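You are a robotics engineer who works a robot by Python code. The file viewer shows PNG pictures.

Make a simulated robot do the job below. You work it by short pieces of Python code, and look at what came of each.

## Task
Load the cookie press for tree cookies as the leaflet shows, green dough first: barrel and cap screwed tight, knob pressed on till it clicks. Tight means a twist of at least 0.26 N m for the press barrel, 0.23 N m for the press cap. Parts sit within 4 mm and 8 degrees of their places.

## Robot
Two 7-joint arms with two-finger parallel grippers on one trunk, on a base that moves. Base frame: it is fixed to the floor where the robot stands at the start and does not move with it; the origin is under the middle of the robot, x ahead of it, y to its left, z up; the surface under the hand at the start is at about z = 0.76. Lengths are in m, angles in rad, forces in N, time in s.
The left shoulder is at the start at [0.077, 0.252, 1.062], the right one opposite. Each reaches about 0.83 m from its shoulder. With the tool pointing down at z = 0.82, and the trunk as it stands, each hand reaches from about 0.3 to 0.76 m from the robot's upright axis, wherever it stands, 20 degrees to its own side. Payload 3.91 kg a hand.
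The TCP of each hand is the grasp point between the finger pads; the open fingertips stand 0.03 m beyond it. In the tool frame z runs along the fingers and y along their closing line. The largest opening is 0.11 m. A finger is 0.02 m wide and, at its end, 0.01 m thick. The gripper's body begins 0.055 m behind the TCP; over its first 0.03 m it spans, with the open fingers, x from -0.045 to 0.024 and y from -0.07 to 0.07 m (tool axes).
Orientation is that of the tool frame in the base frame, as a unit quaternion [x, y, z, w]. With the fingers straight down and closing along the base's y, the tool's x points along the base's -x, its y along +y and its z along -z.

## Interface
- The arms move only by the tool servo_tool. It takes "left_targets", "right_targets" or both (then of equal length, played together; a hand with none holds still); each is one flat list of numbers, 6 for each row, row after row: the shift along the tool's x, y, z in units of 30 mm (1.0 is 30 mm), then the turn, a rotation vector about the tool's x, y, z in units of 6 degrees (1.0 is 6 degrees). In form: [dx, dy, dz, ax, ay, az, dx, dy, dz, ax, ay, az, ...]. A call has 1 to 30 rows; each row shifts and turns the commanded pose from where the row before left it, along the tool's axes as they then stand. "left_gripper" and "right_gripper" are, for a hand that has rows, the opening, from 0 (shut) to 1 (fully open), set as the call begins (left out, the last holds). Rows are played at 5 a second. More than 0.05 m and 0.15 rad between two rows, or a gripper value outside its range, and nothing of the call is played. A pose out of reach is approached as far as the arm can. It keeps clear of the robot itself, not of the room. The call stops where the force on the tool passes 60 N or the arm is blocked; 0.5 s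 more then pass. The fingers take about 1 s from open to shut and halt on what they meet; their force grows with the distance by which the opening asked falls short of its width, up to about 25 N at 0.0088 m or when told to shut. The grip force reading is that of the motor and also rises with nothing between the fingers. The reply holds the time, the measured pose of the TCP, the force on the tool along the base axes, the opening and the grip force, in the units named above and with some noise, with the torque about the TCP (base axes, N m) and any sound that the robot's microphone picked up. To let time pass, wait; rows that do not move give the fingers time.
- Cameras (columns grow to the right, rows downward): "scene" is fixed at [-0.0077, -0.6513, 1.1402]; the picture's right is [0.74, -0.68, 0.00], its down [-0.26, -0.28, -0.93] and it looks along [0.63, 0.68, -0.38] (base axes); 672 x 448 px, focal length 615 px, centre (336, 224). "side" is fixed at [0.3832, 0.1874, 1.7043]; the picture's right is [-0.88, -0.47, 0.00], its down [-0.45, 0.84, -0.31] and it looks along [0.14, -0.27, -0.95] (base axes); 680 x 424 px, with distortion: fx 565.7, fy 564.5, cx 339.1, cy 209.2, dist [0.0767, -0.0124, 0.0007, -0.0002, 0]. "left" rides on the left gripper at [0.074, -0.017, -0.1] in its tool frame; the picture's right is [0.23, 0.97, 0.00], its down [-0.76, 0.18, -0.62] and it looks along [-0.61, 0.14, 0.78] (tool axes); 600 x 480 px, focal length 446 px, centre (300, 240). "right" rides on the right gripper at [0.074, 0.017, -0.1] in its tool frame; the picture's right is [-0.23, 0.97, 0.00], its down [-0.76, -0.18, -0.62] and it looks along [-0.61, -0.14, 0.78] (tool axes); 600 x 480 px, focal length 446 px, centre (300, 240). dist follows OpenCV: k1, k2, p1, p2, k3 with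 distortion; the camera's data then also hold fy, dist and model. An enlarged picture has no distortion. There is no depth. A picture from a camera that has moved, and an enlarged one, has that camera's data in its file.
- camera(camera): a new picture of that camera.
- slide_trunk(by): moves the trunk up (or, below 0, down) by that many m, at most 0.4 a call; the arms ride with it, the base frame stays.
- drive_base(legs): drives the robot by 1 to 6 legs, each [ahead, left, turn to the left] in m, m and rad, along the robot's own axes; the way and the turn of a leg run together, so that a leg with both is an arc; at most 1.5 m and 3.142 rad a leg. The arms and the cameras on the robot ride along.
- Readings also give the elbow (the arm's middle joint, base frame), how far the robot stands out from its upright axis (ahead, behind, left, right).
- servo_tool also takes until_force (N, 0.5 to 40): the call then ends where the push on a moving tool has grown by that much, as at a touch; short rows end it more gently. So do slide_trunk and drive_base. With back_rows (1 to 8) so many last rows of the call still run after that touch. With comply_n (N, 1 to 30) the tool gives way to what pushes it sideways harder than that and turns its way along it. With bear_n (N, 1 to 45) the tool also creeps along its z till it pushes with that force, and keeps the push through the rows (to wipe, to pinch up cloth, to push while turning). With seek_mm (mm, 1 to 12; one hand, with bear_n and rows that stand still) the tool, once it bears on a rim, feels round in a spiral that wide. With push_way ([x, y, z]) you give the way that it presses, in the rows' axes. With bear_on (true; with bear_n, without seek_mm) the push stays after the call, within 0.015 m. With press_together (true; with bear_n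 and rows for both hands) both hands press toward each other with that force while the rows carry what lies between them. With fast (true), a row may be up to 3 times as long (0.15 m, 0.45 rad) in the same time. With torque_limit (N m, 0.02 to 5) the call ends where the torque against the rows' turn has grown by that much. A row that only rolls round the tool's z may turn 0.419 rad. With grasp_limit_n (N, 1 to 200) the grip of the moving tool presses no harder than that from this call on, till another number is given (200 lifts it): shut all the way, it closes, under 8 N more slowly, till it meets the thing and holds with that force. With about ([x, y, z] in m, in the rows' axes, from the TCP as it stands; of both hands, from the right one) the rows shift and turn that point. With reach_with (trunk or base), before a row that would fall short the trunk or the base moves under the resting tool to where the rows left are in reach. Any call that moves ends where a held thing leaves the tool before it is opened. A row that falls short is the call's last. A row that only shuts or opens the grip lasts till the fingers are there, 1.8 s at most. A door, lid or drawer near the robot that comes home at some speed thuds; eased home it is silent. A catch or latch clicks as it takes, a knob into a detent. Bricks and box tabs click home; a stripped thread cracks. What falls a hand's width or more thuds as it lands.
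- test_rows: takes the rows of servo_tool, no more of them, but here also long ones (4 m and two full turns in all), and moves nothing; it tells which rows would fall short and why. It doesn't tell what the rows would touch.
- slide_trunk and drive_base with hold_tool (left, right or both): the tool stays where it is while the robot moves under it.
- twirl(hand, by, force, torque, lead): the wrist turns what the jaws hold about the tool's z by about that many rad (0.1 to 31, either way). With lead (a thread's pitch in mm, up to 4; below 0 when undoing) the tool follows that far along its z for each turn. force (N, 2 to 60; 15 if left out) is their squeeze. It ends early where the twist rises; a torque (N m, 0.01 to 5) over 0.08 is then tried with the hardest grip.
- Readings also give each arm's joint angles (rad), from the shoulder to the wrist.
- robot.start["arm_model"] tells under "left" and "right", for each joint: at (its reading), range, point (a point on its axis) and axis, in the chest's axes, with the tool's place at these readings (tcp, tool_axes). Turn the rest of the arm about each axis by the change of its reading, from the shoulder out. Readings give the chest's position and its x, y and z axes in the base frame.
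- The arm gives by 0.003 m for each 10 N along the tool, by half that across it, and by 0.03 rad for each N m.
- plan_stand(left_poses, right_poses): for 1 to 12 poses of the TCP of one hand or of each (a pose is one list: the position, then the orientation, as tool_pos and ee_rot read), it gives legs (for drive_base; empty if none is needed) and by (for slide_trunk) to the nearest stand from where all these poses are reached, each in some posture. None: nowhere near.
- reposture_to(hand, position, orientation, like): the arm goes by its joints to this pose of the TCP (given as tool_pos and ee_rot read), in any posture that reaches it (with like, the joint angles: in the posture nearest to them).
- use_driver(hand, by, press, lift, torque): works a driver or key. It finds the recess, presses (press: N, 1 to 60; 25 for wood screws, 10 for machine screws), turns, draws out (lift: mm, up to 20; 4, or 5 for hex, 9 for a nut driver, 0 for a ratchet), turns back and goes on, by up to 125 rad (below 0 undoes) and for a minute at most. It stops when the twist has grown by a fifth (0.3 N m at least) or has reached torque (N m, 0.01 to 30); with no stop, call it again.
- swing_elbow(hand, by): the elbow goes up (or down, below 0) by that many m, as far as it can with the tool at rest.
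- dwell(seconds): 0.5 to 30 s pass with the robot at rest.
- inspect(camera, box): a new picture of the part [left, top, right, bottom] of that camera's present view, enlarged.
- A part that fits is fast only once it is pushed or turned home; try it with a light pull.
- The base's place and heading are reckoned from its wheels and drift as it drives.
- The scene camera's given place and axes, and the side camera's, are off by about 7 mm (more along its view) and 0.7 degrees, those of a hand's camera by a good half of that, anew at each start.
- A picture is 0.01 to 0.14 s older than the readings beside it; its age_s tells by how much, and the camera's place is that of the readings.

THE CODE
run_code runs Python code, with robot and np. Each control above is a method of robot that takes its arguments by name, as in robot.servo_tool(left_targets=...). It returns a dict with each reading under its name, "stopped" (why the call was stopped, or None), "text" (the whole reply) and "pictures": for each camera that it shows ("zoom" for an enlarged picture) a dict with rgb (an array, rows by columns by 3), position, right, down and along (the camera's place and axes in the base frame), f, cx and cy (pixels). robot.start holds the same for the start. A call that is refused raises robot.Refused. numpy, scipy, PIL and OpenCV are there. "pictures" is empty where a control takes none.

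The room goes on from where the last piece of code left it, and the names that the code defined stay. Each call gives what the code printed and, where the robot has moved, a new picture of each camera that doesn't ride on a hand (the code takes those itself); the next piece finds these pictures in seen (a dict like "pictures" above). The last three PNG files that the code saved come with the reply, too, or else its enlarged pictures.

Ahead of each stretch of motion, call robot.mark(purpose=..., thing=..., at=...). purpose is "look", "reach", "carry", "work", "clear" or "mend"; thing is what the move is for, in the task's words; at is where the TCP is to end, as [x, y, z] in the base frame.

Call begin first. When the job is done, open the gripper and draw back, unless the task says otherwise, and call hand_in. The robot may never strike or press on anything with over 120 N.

Request:
begin()

```text
The code runs in /workdir/runs/start0.
clock: 0.0
left_tool_pos: [0.419, 0.2226, 1.0319]
left_ee_rot: [-0.001, 1.0, 0.0, 0.0]
left_wrist_force: [0.5, 0.4, 0.4]
left_torque: [0.02, 0.03, -0.01]
left_grip_width: 0.1102
left_finger_force: 0.1
left_joint angles: [2.164, 0.831, -1.075, 2.072, 1.857, -2.011, 1.311]
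left_elbow: [0.3204, 0.4805, 1.083]
right_tool_pos: [0.3476, -0.111, 1.0833]
right_ee_rot: [0.0, 1.0, -0.001, -0.001]
right_wrist_force: [-0.7, -0.3, -0.3]
right_torque: [-0.03, 0.0, -0.02]
right_grip_width: 0.1101
right_finger_force: 0.0
right_joint angles: [2.306, 0.482, -1.023, 2.101, -1.084, 2.011, -1.368]
right_elbow: [0.3765, -0.3838, 1.1304]
trunk travel left (down, up): [-0.325, 0.189]
robot x, y, heading: [0.0006, -0.0025, 0.001]
stands out: [0.464, 0.311, 0.555, 0.457]
chest position: [0.0597, -0.0008, 1.073]
chest axes: [[0.8457, 0.0, -0.5337], [0.0, 1.0, 0.0], [0.5337, 0.0, 0.8457]]
at 0 s; pictures: scene, side
```

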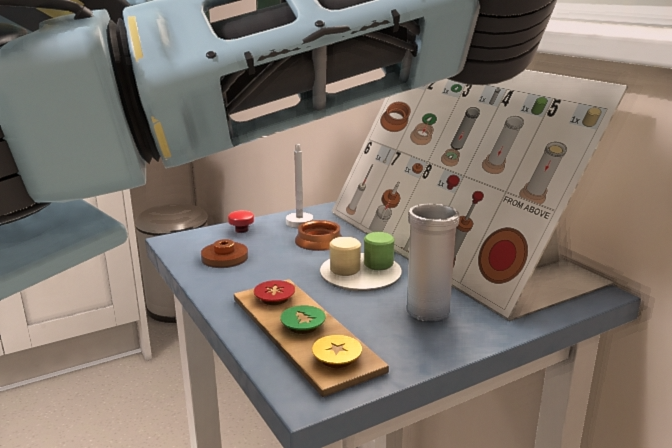

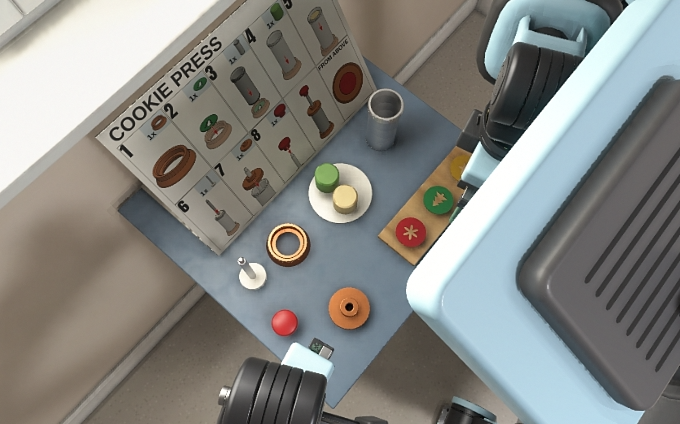

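```python
from PIL import Image
import cv2, json
print(robot.start.keys())
print(robot.start['arm_model'])
def save(p,name):
    Image.fromarray(p['rgb']).save(name)
r=robot.inspect(camera='side',box=[90,0,390,260]); print(r['text']); save(r['pictures']['zoom'],'a.png')
print({k:v for k,v in r['pictures']['zoom'].items() if k!='rgb'}, r['pictures']['zoom']['rgb'].shape)
r=robot.inspect(camera='scene',box=[330,60,640,320]); save(r['pictures']['zoom'],'b.png')
r=robot.camera(camera='left'); print(r['text']); L0=r['pictures']['left']
r=robot.camera(camera='right'); R0=r['pictures']['right']
Image.fromarray(np.hstack([L0['rgb'],R0['rgb']])).save('c.png')
```

```text
dict_keys(['stopped', 'text', 'clock', 'left_tool_pos', 'left_ee_rot', 'left_wrist_force', 'left_torque', 'left_grip_width', 'left_finger_force', 'left_joint angles', 'left_elbow', 'right_tool_pos', 'right_ee_rot', 'right_wrist_force', 'right_torque', 'right_grip_width', 'right_finger_force', 'right_joint angles', 'right_elbow', 'trunk travel left (down, up)', 'robot x, y, heading', 'stands out', 'chest position', 'chest axes', 'pictures', 'arm_model'])
{'left': {'at': [2.16386, 0.83008, -1.07425, 2.07083, 1.85703, -2.0101, 1.31144], 'range': [[-1.15192, 2.96706], [-0.40143, 2.56563], [-2.56563, 2.56563], [0.03491, 2.51327], [-2.86234, 2.86234], [-2.00713, 2.00713], [-3.00197, 3.00197]], 'point': [[0.02, 0.182, 0.0], [0.02, 0.252, 0.0], [0.0759, 0.3257, 0.0376], [0.2144, 0.4798, 0.1482], [0.2301, 0.4048, 0.2166], [0.2239, 0.2221, 0.3178], [0.2533, 0.2221, 0.2713]], 'axis': [[0.0, -1.0, 0.0], [-0.5589, 0.0, 0.8293], [-0.5596, -0.738, -0.3771], [0.7829, -0.3214, -0.5327], [0.0297, 0.8745, -0.4841], [-0.8172, -0.2577, -0.5156], [-0.5336, 0.0, 0.8457]], 'slides': [False, False, False, False, False, False, False], 'tcp':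 [0.3253, 0.2221, 0.1571], 'tool_axes': [[-0.8457, -0.0012, -0.5336], [-0.0011, 1.0, -0.0006], [0.5336, 0.0, -0.8457]]}, 'right': {'at': [2.30558, 0.48206, -1.02294, 2.10068, -1.08333, 2.00992, -1.36869], 'range': [[-1.15192, 2.96706], [-0.40143, 2.56563], [-2.56563, 2.56563], [0.03491, 2.51327], [-2.86234, 2.86234], [-2.00713, 2.00713], [-3.00197, 3.00197]], 'point': [[0.02, -0.182, 0.0], [0.02, -0.252, 0.0], [0.0856, -0.2983, 0.0593], [0.2371, -0.3836, 0.2172], [0.2159, -0.297, 0.2683], [0.1365, -0.1117, 0.323], [0.1659, -0.1117, 0.2765]], 'axis': [[0.0, -1.0, 0.0], [0.6704, 0.0, -0.742], [0.6574, -0.4637, 0.594], [-0.7515, -0.4614, 0.4716], [-0.3801, 0.887, 0.2622], [-0.8284, -0.2004, -0.5231], [0.534, -0.0006, -0.8455]], 'slides': [False, False, False, False, False, False, False], 'tcp': [0.238, -0.1118, 0.1624], 'tool_axes': [[-0.8455, 0.0003, -0.534], [0.0006, 1.0, -0.0003], [0.534, -0.0006, -0.8455]]}}
1.64 times; it has an f, cx and cy of its own
{'position': array([0.3832, 0.1874, 1.7043]), 'right': array([-0.8808, -0.4735,  0.    ]), 'down': array([-0.4509,  0.8388, -0.3052]), 'along': array([ 0.1445, -0.2688, -0.9523]), 'f': 926.8, 'cx': 499.3, 'cy': 340.0, 'age_s': 0.031} (423, 680, 3)
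taken
at 0 s; pictures: a.png, b.png, c.png
```

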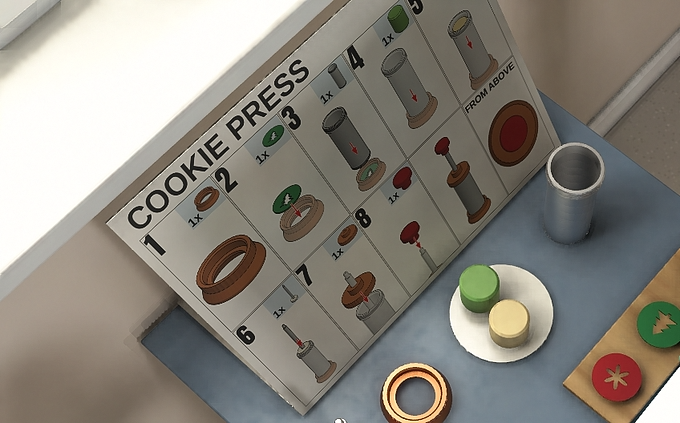

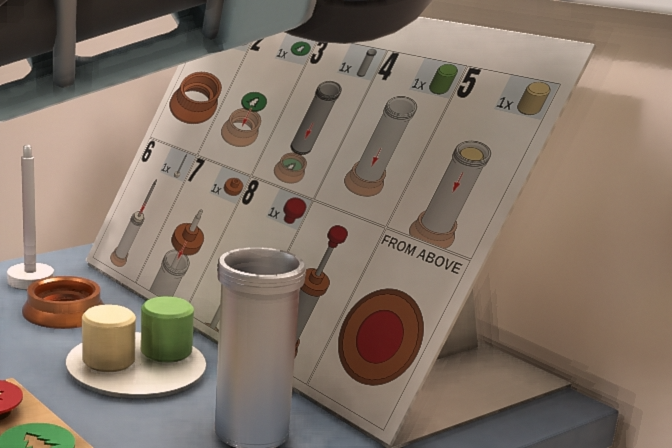

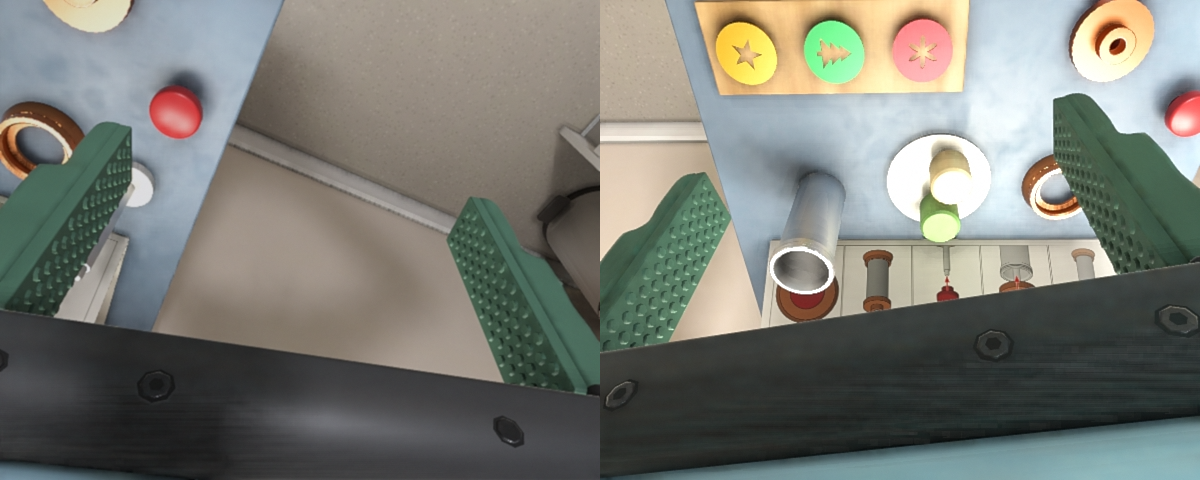

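```python
def Z(cam,box,name=None):
    r=robot.inspect(camera=cam,box=box); p=r['pictures']['zoom']
    if name: save(p,name)
    return p
p=Z('side',[120,90,260,240],'a.png')
p=Z('side',[180,10,330,130],'b.png')
p=Z('side',[220,50,380,200],'c.png')
```

```text
at 0 s; pictures: a.png, b.png, c.png
```

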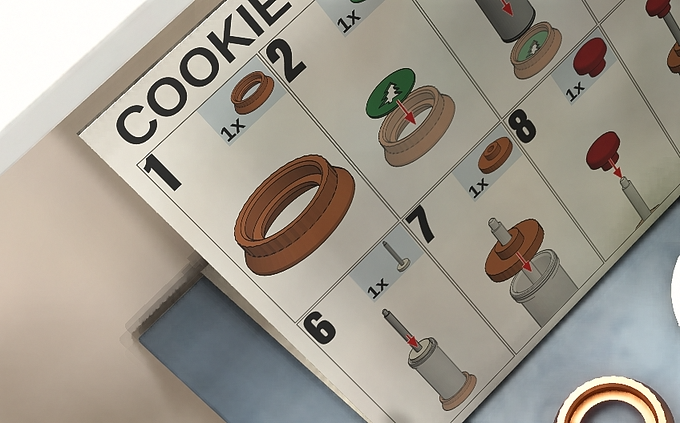

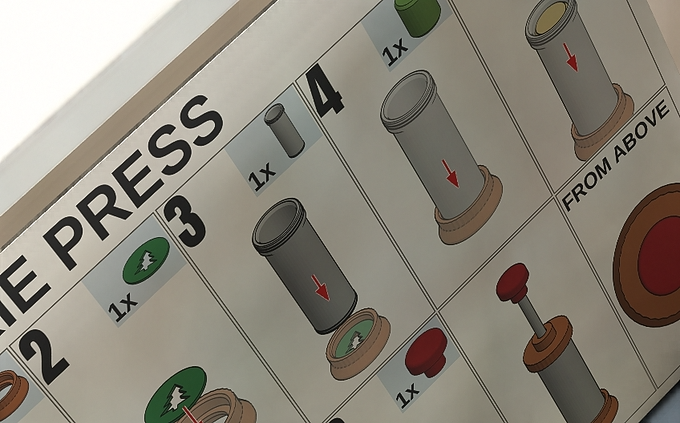

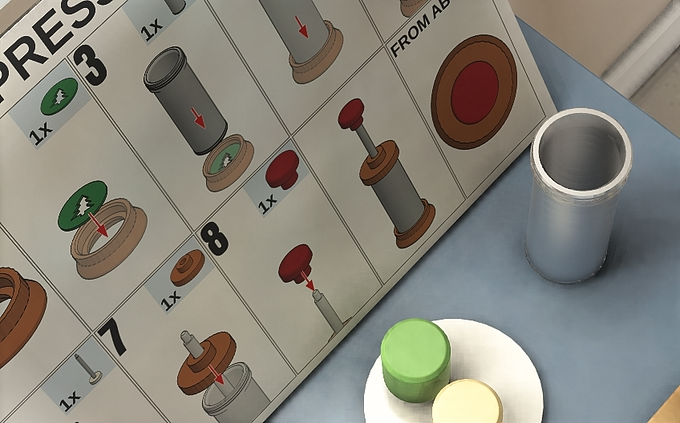

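```python
p=Z('scene',[370,70,520,175],'a.png')
p=Z('scene',[335,135,485,235],'b.png')
p=Z('scene',[470,85,620,205],'c.png')
```

```text
at 0 s; pictures: a.png, b.png, c.png
```

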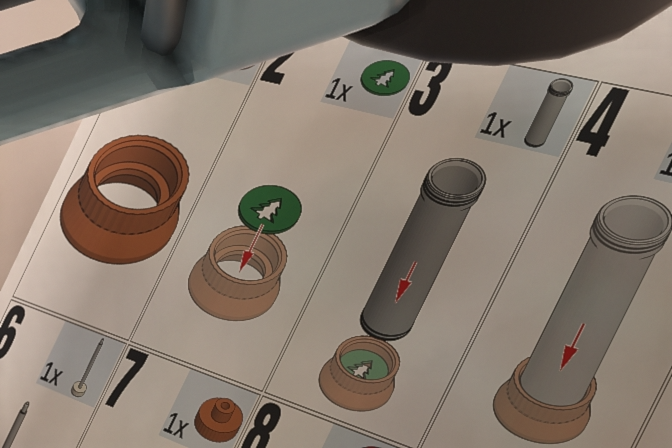

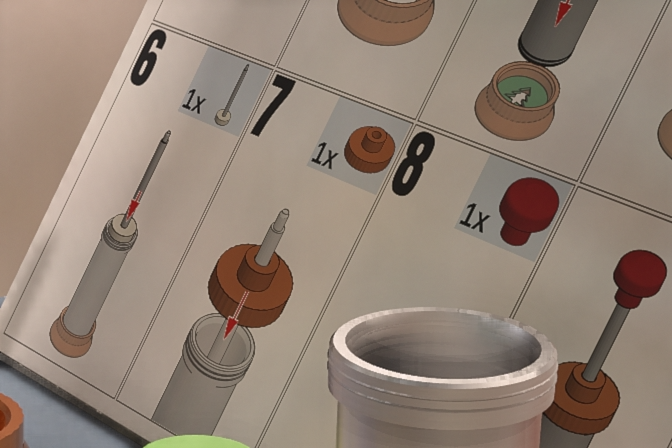

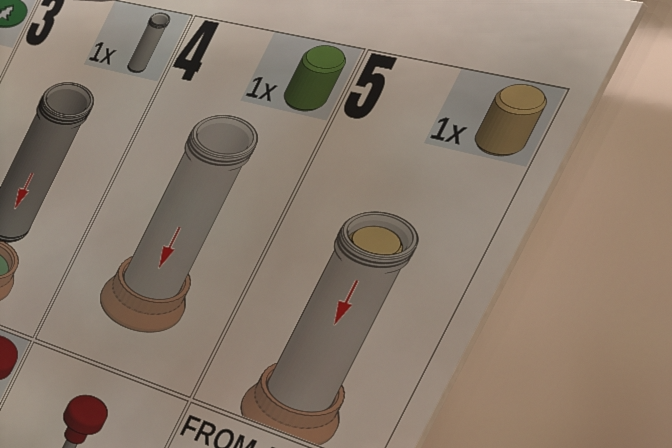

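```python
p=Z('scene',[190,135,370,275],'a.png')
p=Z('scene',[310,195,480,330],'b.png')
p=Z('side',[225,205,395,345],'c.png')
```

```text
at 0 s; pictures: a.png, b.png, c.png
```

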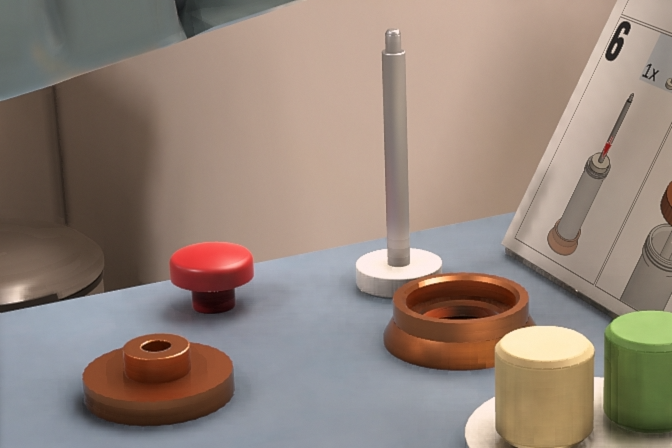

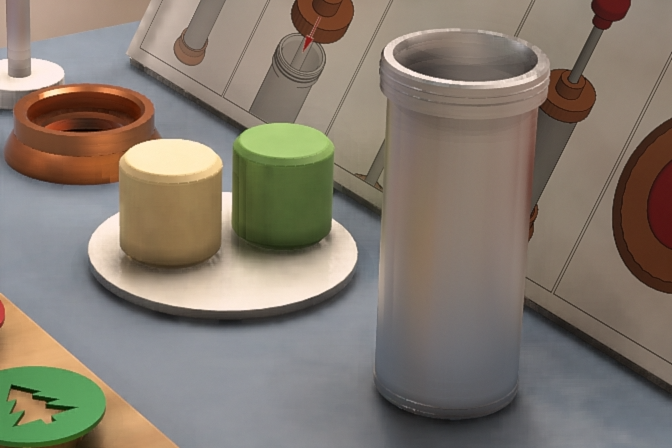

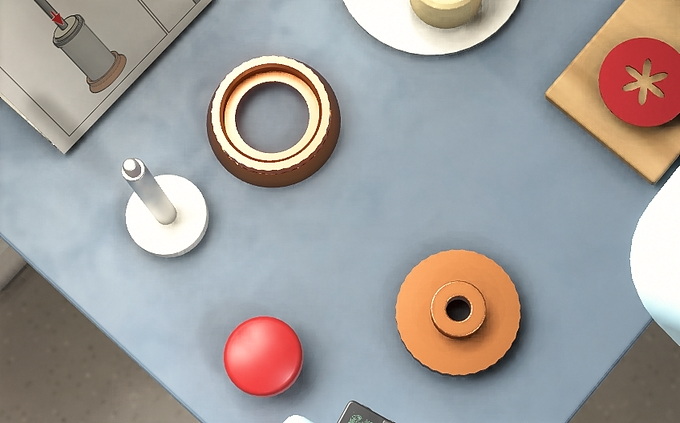

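```python
p=Z('scene',[240,265,400,385],'a.png')
p=Z('side',[385,140,485,260],'b.png')
p=Z('scene',[280,205,360,260],'c.png')
```

```text
at 0 s; pictures: a.png, b.png, c.png
```

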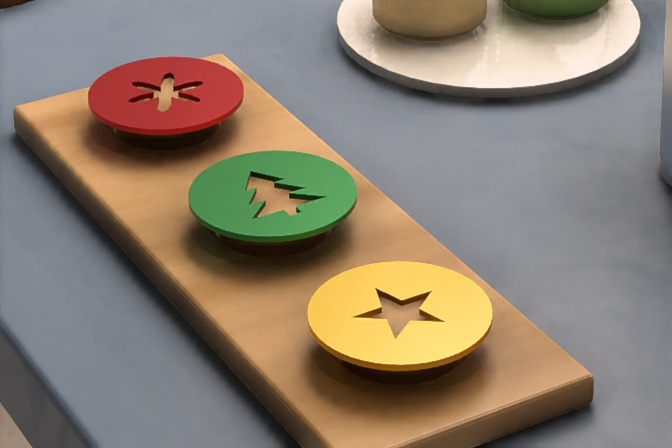

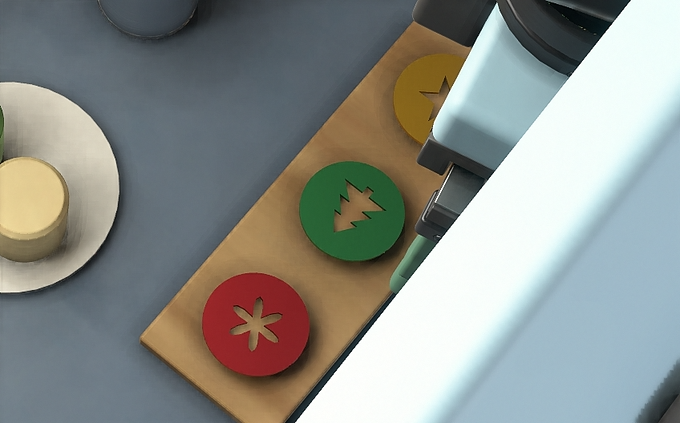

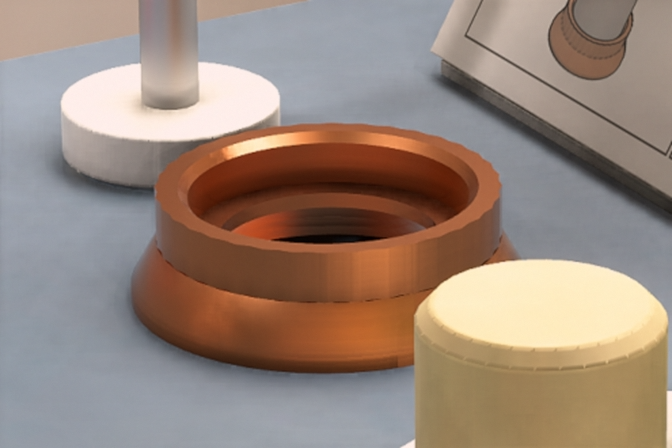

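```python
from scipy.spatial.transform import Rotation as Rot
from scipy.optimize import least_squares
def ray(p,u,v):
    d=p['along']+p['right']*(u-p['cx'])/p['f']+p['down']*(v-p['cy'])/p['f']
    return d/np.linalg.norm(d)
def onz(p,u,v,z):
    d=ray(p,u,v); o=p['position']; return o+d*(z-o[2])/d[2]
def proj(p,X):
    X=np.asarray(X,float)-p['position']; z=X@p['along']
    return np.stack([p['cx']+p['f']*(X@p['right'])/z, p['cy']+p['f']*(X@p['down'])/z],-1)
def tri(obs):
    A=np.zeros((3,3));b=np.zeros(3)
    for p,u,v in obs:
        d=ray(p,u,v);M=np.eye(3)-np.outer(d,d);A+=M;b+=M@p['position']
    X=np.linalg.solve(A,b)
    return X,[np.round(np.linalg.norm(np.cross(X-p['position'],ray(p,u,v))),4) for p,u,v in obs]
S0=robot.start['pictures']['scene']; D0=robot.start['pictures']['side']
print({k:v for k,v in D0.items() if k!='rgb'}); print({k:v for k,v in R0.items() if k!='rgb'}); print({k:v for k,v in L0.items() if k!='rgb'})
for n,o in dict(green=[(S0,303,317),(D0,438,199),(R0,234,52)],red=[(S0,274,291),(D0,411,232),(R0,322,50)],
  ringtop=[(S0,318,227),(D0,288,242),(R0,455,191)], captop=[(S0,225,243),(D0,349,306),(R0,517,45)],
  barreltop=[(S0,433,212),(D0,385,104),(R0,202,270)],knob=[(S0,241,214),(D0,285,322),(L0,176,112)],rodtop=[(S0,298,145),(D0,241,260)],
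  gd=[(S0,379,237),(D0,326,175),(R0,340,227)],yd=[(S0,345,242),(D0,345,196),(R0,353,186)]).items():
    print(n,*tri(o))
ZR1=Z('right',[400,0,600,240],'a.png')
ZR2=Z('right',[140,130,400,320],'b.png')
ZL1=Z('left',[0,0,240,290],'c.png')
```

```text
{'position': array([0.3832, 0.1874, 1.7043]), 'right': array([-0.8808, -0.4735,  0.    ]), 'down': array([-0.4509,  0.8388, -0.3052]), 'along': array([ 0.1445, -0.2688, -0.9523]), 'f': 565.7, 'cx': 339.1, 'cy': 209.2, 'fy': 564.5, 'dist': array([ 0.0767, -0.0124,  0.0007, -0.0002,  0.    ]), 'model': 'radial', 'age_s': 0.031}
{'position': array([ 0.2752, -0.0952,  1.1848]), 'right': array([ 0.2265,  0.974 , -0.0012]), 'down': array([ 0.7622, -0.1765,  0.6229]), 'along': array([ 0.6065, -0.142 , -0.7823]), 'f': 446.1, 'cx': 300.0, 'cy': 240.0, 'age_s': 0.035}
{'position': array([0.3451, 0.2038, 1.1333]), 'right': array([-0.2286,  0.9736, -0.0012]), 'down': array([0.7615, 0.1796, 0.6228]), 'along': array([ 0.6065,  0.1415, -0.7824]), 'f': 446.1, 'cx': 300.0, 'cy': 240.0, 'age_s': 0.02}
green [ 0.37834794 -0.17549787  0.77454379] [np.float64(0.0016), np.float64(0.0044), np.float64(0.0051)]
red [ 0.39426358 -0.10002216  0.77223162] [np.float64(0.0017), np.float64(0.0035), np.float64(0.0044)]
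ringtop [0.56993729 0.01463992 0.7734356 ] [np.float64(0.0036), np.float64(0.0041), np.float64(0.0059)]
captop [0.42858317 0.06402208 0.77427339] [np.float64(0.0015), np.float64(0.0027), np.float64(0.0039)]
barreltop [ 0.52416347 -0.24022343  0.88431702] [np.float64(0.0016), np.float64(0.0043), np.float64(0.0048)]
knob [0.50984867 0.13701259 0.77955762] [np.float64(0.0016), np.float64(0.001), np.float64(0.0014)]
rodtop [0.59690317 0.09485651 0.88647208] [np.float64(0.0007), np.float64(0.0007)]
gd [ 0.56802129 -0.11486857  0.7995203 ] [np.float64(0.0018), np.float64(0.0035), np.float64(0.0045)]
yd [ 0.52100963 -0.09506044  0.79953198] [np.float64(0.0016), np.float64(0.0025), np.float64(0.0033)]
at 0 s; pictures: a.png, b.png, c.png
```

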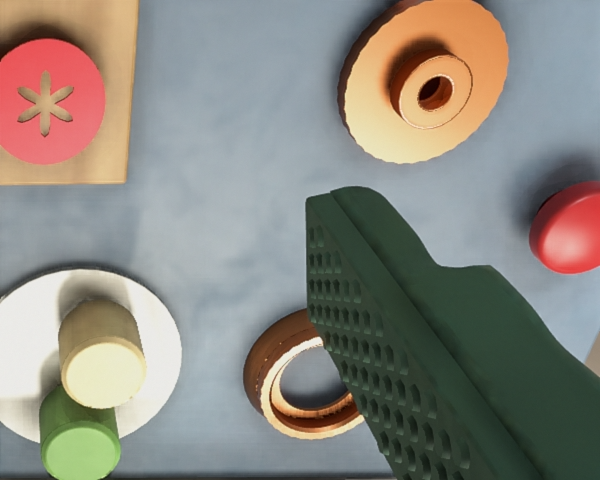

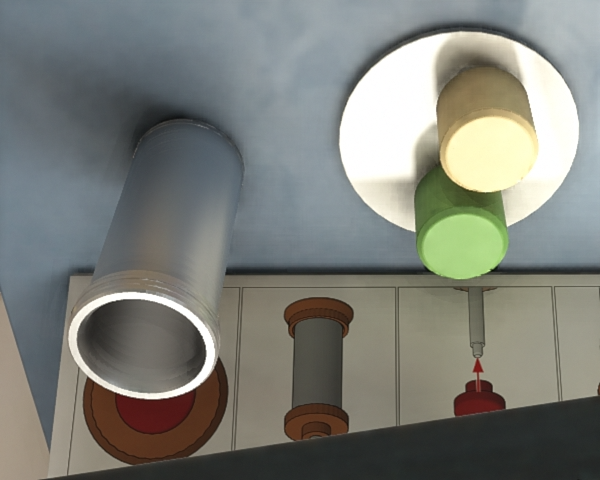

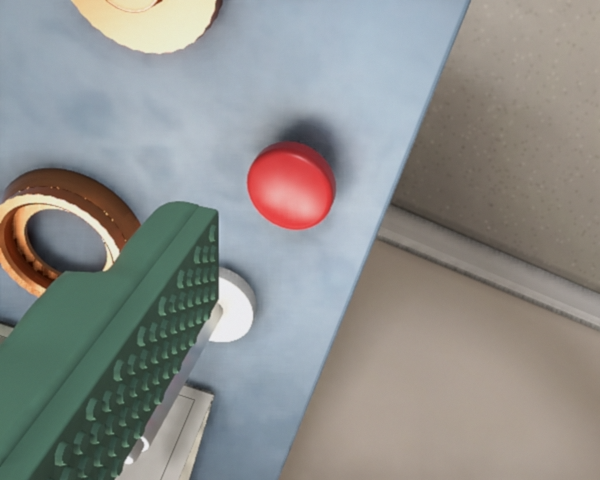

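```python
from PIL import ImageDraw
SZ={'scene':(672,448),'side':(680,424),'left':(600,480),'right':(600,480)}
def projd(p,X):
    X=np.asarray(X,float)-p['position']; z=X@p['along']; x=X@p['right']/z; y=X@p['down']/z
    if 'dist' in p:
        k1,k2,p1,p2,k3=p['dist']; r2=x*x+y*y; s=1+k1*r2+k2*r2*r2
        x,y=x*s+2*p1*x*y+p2*(r2+2*x*x), y*s+p1*(r2+2*y*y)+2*p2*x*y
    return np.array([p['cx']+p['f']*x,p['cy']+p.get('fy',p['f'])*y])
def zat(cam,base,X,k=6):
    u,v=projd(base,X); W,H=SZ[cam]; w,h=W/k/2,H/k/2
    u=np.clip(u,w,W-w); v=np.clip(v,h,H-h)
    return Z(cam,[float(u-w),float(v-h),float(u+w),float(v+h)])
def grid(p,step=50):
    im=Image.fromarray(p['rgb']).convert('RGB'); d=ImageDraw.Draw(im); W,H=im.size
    for x in range(0,W,step):
        for y in range(0,H,step): d.line([x-2,y,x+2,y],fill=(0,255,255)); d.line([x,y-2,x,y+2],fill=(0,255,255))
    return im
def tile(ims,name,cols=2):
    ims=[Image.fromarray(i) if isinstance(i,np.ndarray) else i for i in ims]
    W=max(i.size[0] for i in ims);H=max(i.size[1] for i in ims); rows=(len(ims)+cols-1)//cols
    o=Image.new('RGB',(W*cols,H*rows))
    for k,i in enumerate(ims): o.paste(i,((k%cols)*W,(k//cols)*H))
    o.save(name)
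P0=dict(disc=[0.378,-0.1755,0.774],red=[0.394,-0.1,0.773],ring=[0.57,0.0146,0.77],cap=[0.4286,0.064,0.765],btop=[0.524,-0.24,0.884],bbot=[0.524,-0.24,0.76],knob=[0.51,0.137,0.77],rodtop=[0.597,0.095,0.87],pl=[0.597,0.095,0.77],dough=[0.545,-0.105,0.78])
ZZ={}
for n,X in P0.items():
    for cam,b in (('scene',S0),('side',D0)):
        ZZ[n,cam]=zat(cam,b,X)
for n in ['disc','red','cap','btop','dough','ring','bbot']: ZZ[n,'right']=zat('right',R0,P0[n],4)
for n in ['knob','ring','cap','pl']: ZZ[n,'left']=zat('left',L0,P0[n],4)
tile([ZZ[k]['rgb'] for k in [('cap','scene'),('cap','side'),('knob','scene'),('knob','side')]],'a.png')
tile([ZZ[k]['rgb'] for k in [('btop','scene'),('btop','side'),('bbot','scene'),('ring','side')]],'b.png')
tile([ZZ[k]['rgb'] for k in [('rodtop','scene'),('pl','side'),('pl','scene'),('dough','scene')]],'c.png')
print([ (k,ZZ[k]['f']) for k in ZZ])
```

```text
[(('disc', 'scene'), 3691.0), (('disc', 'side'), 3386.4), (('red', 'scene'), 3692.6), (('red', 'side'), 3386.4), (('ring', 'scene'), 3691.0), (('ring', 'side'), 3386.4), (('cap', 'scene'), 3691.0), (('cap', 'side'), 3399.7), (('btop', 'scene'), 3692.6), (('btop', 'side'), 3398.1), (('bbot', 'scene'), 3691.0), (('bbot', 'side'), 3394.1), (('knob', 'scene'), 3691.0), (('knob', 'side'), 3402.0), (('rodtop', 'scene'), 3691.0), (('rodtop', 'side'), 3386.4), (('pl', 'scene'), 3691.0), (('pl', 'side'), 3386.4), (('dough', 'scene'), 3691.0), (('dough', 'side'), 3382.5), (('disc', 'right'), 1784.3), (('red', 'right'), 1784.3), (('cap', 'right'), 1784.3), (('btop', 'right'), 1784.3), (('dough', 'right'), 1784.3), (('ring', 'right'), 1784.3), (('bbot', 'right'), 1784.3), (('knob', 'left'), 1784.3), (('ring', 'left'), 1784.3), (('cap', 'left'), 1784.3), (('pl', 'left'), 1784.3)]
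at 0 s; pictures: a.png, b.png, c.png
```

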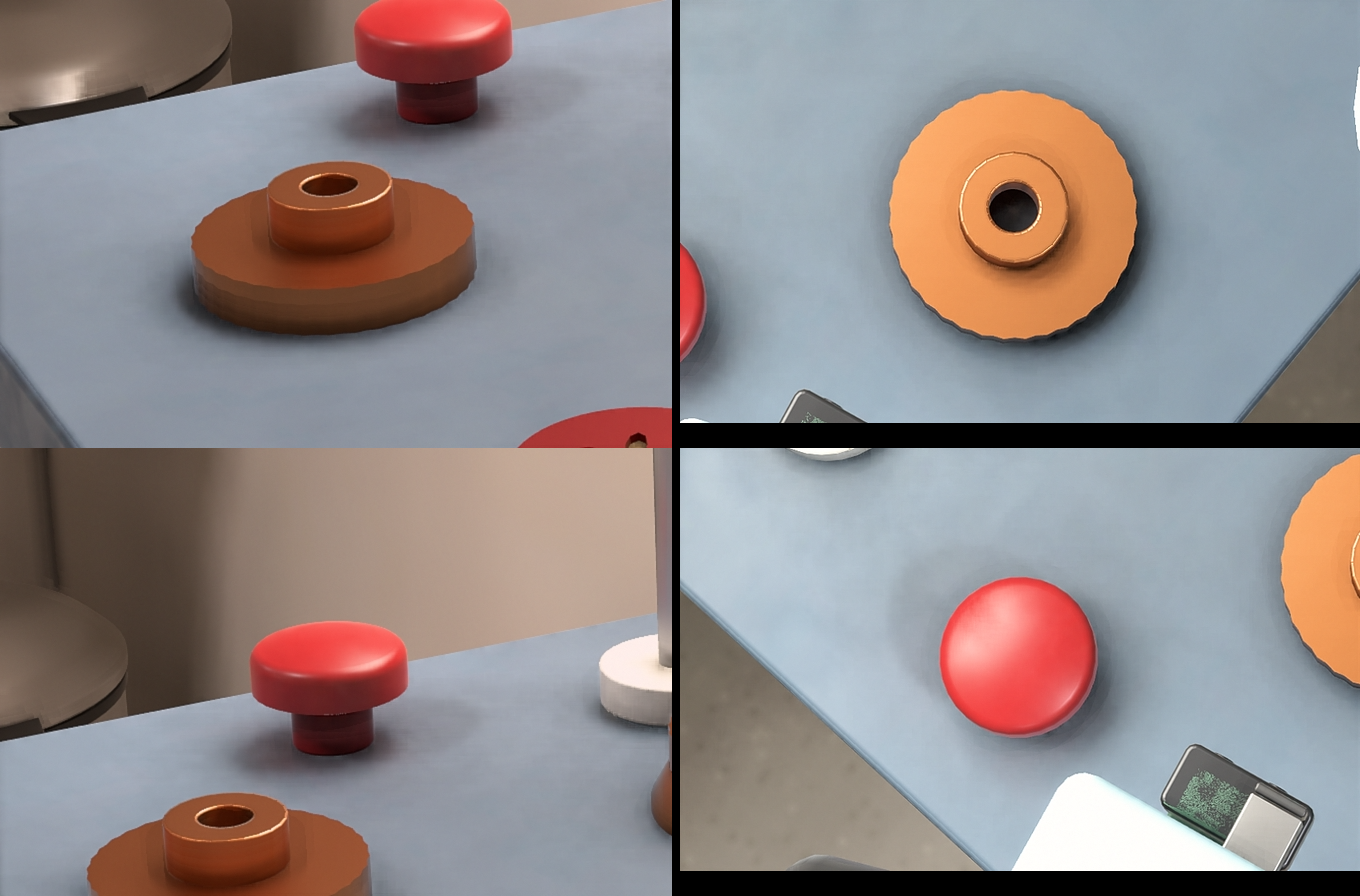

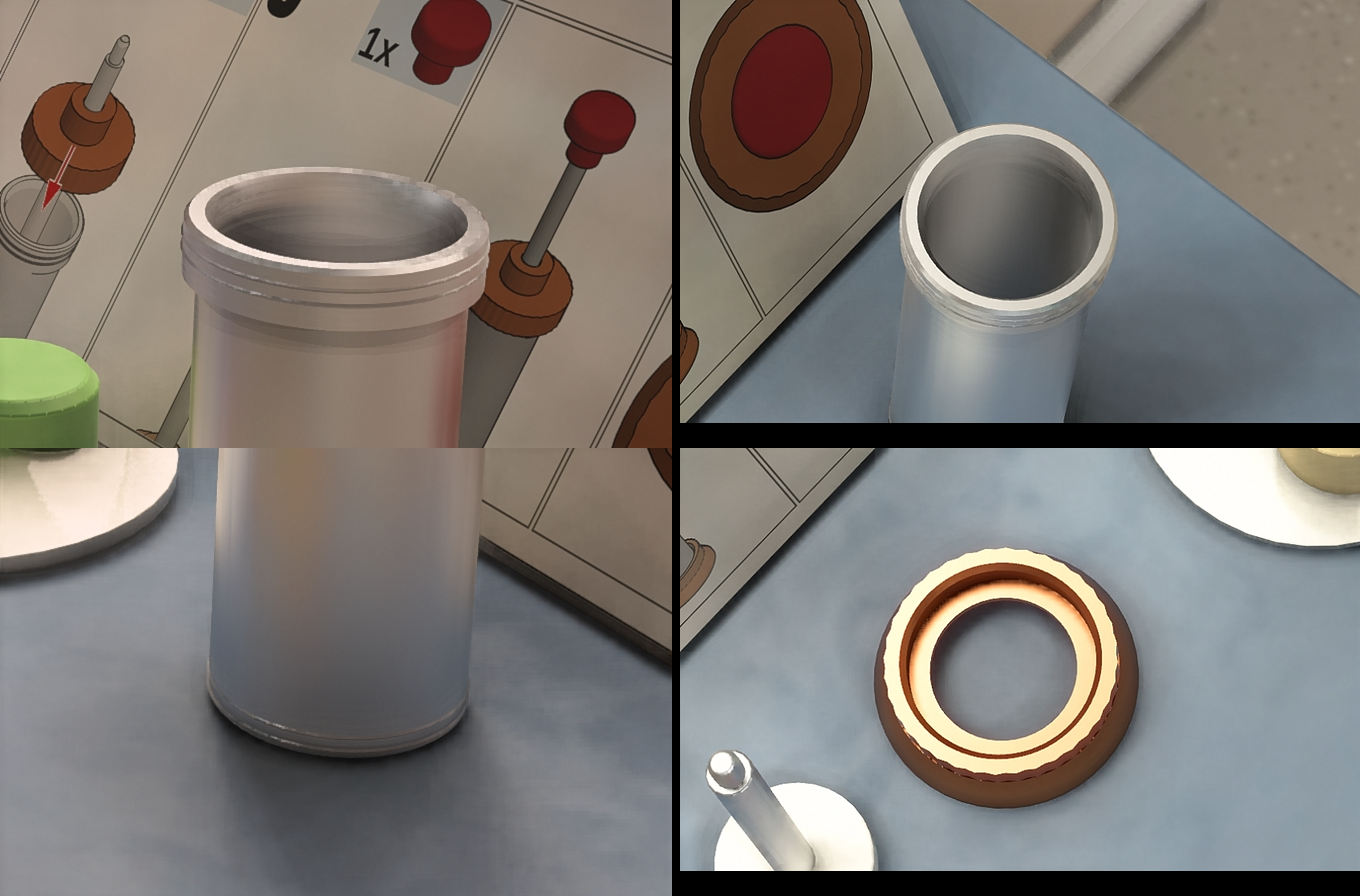

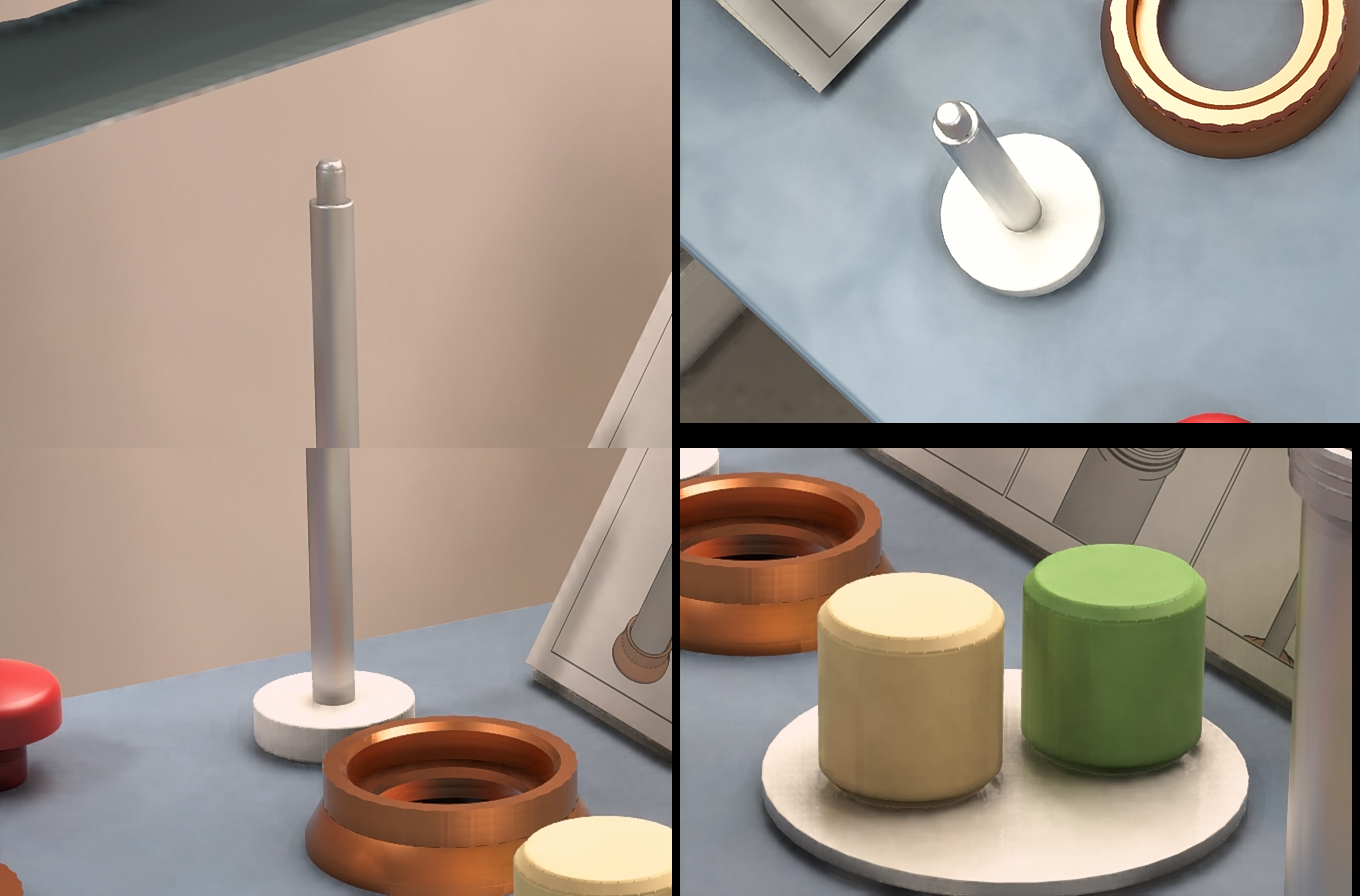

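```python
tile([ZZ[k]['rgb'] for k in [('disc','scene'),('disc','side'),('disc','right'),('red','right')]],'a.png')
tile([ZZ[k]['rgb'] for k in [('cap','right'),('btop','right'),('dough','right'),('ring','right')]],'b.png')
tile([ZZ[k]['rgb'] for k in [('knob','left'),('ring','left'),('dough','side'),('ring','scene')]],'c.png')
```

```text
at 0 s; pictures: a.png, b.png, c.png
```

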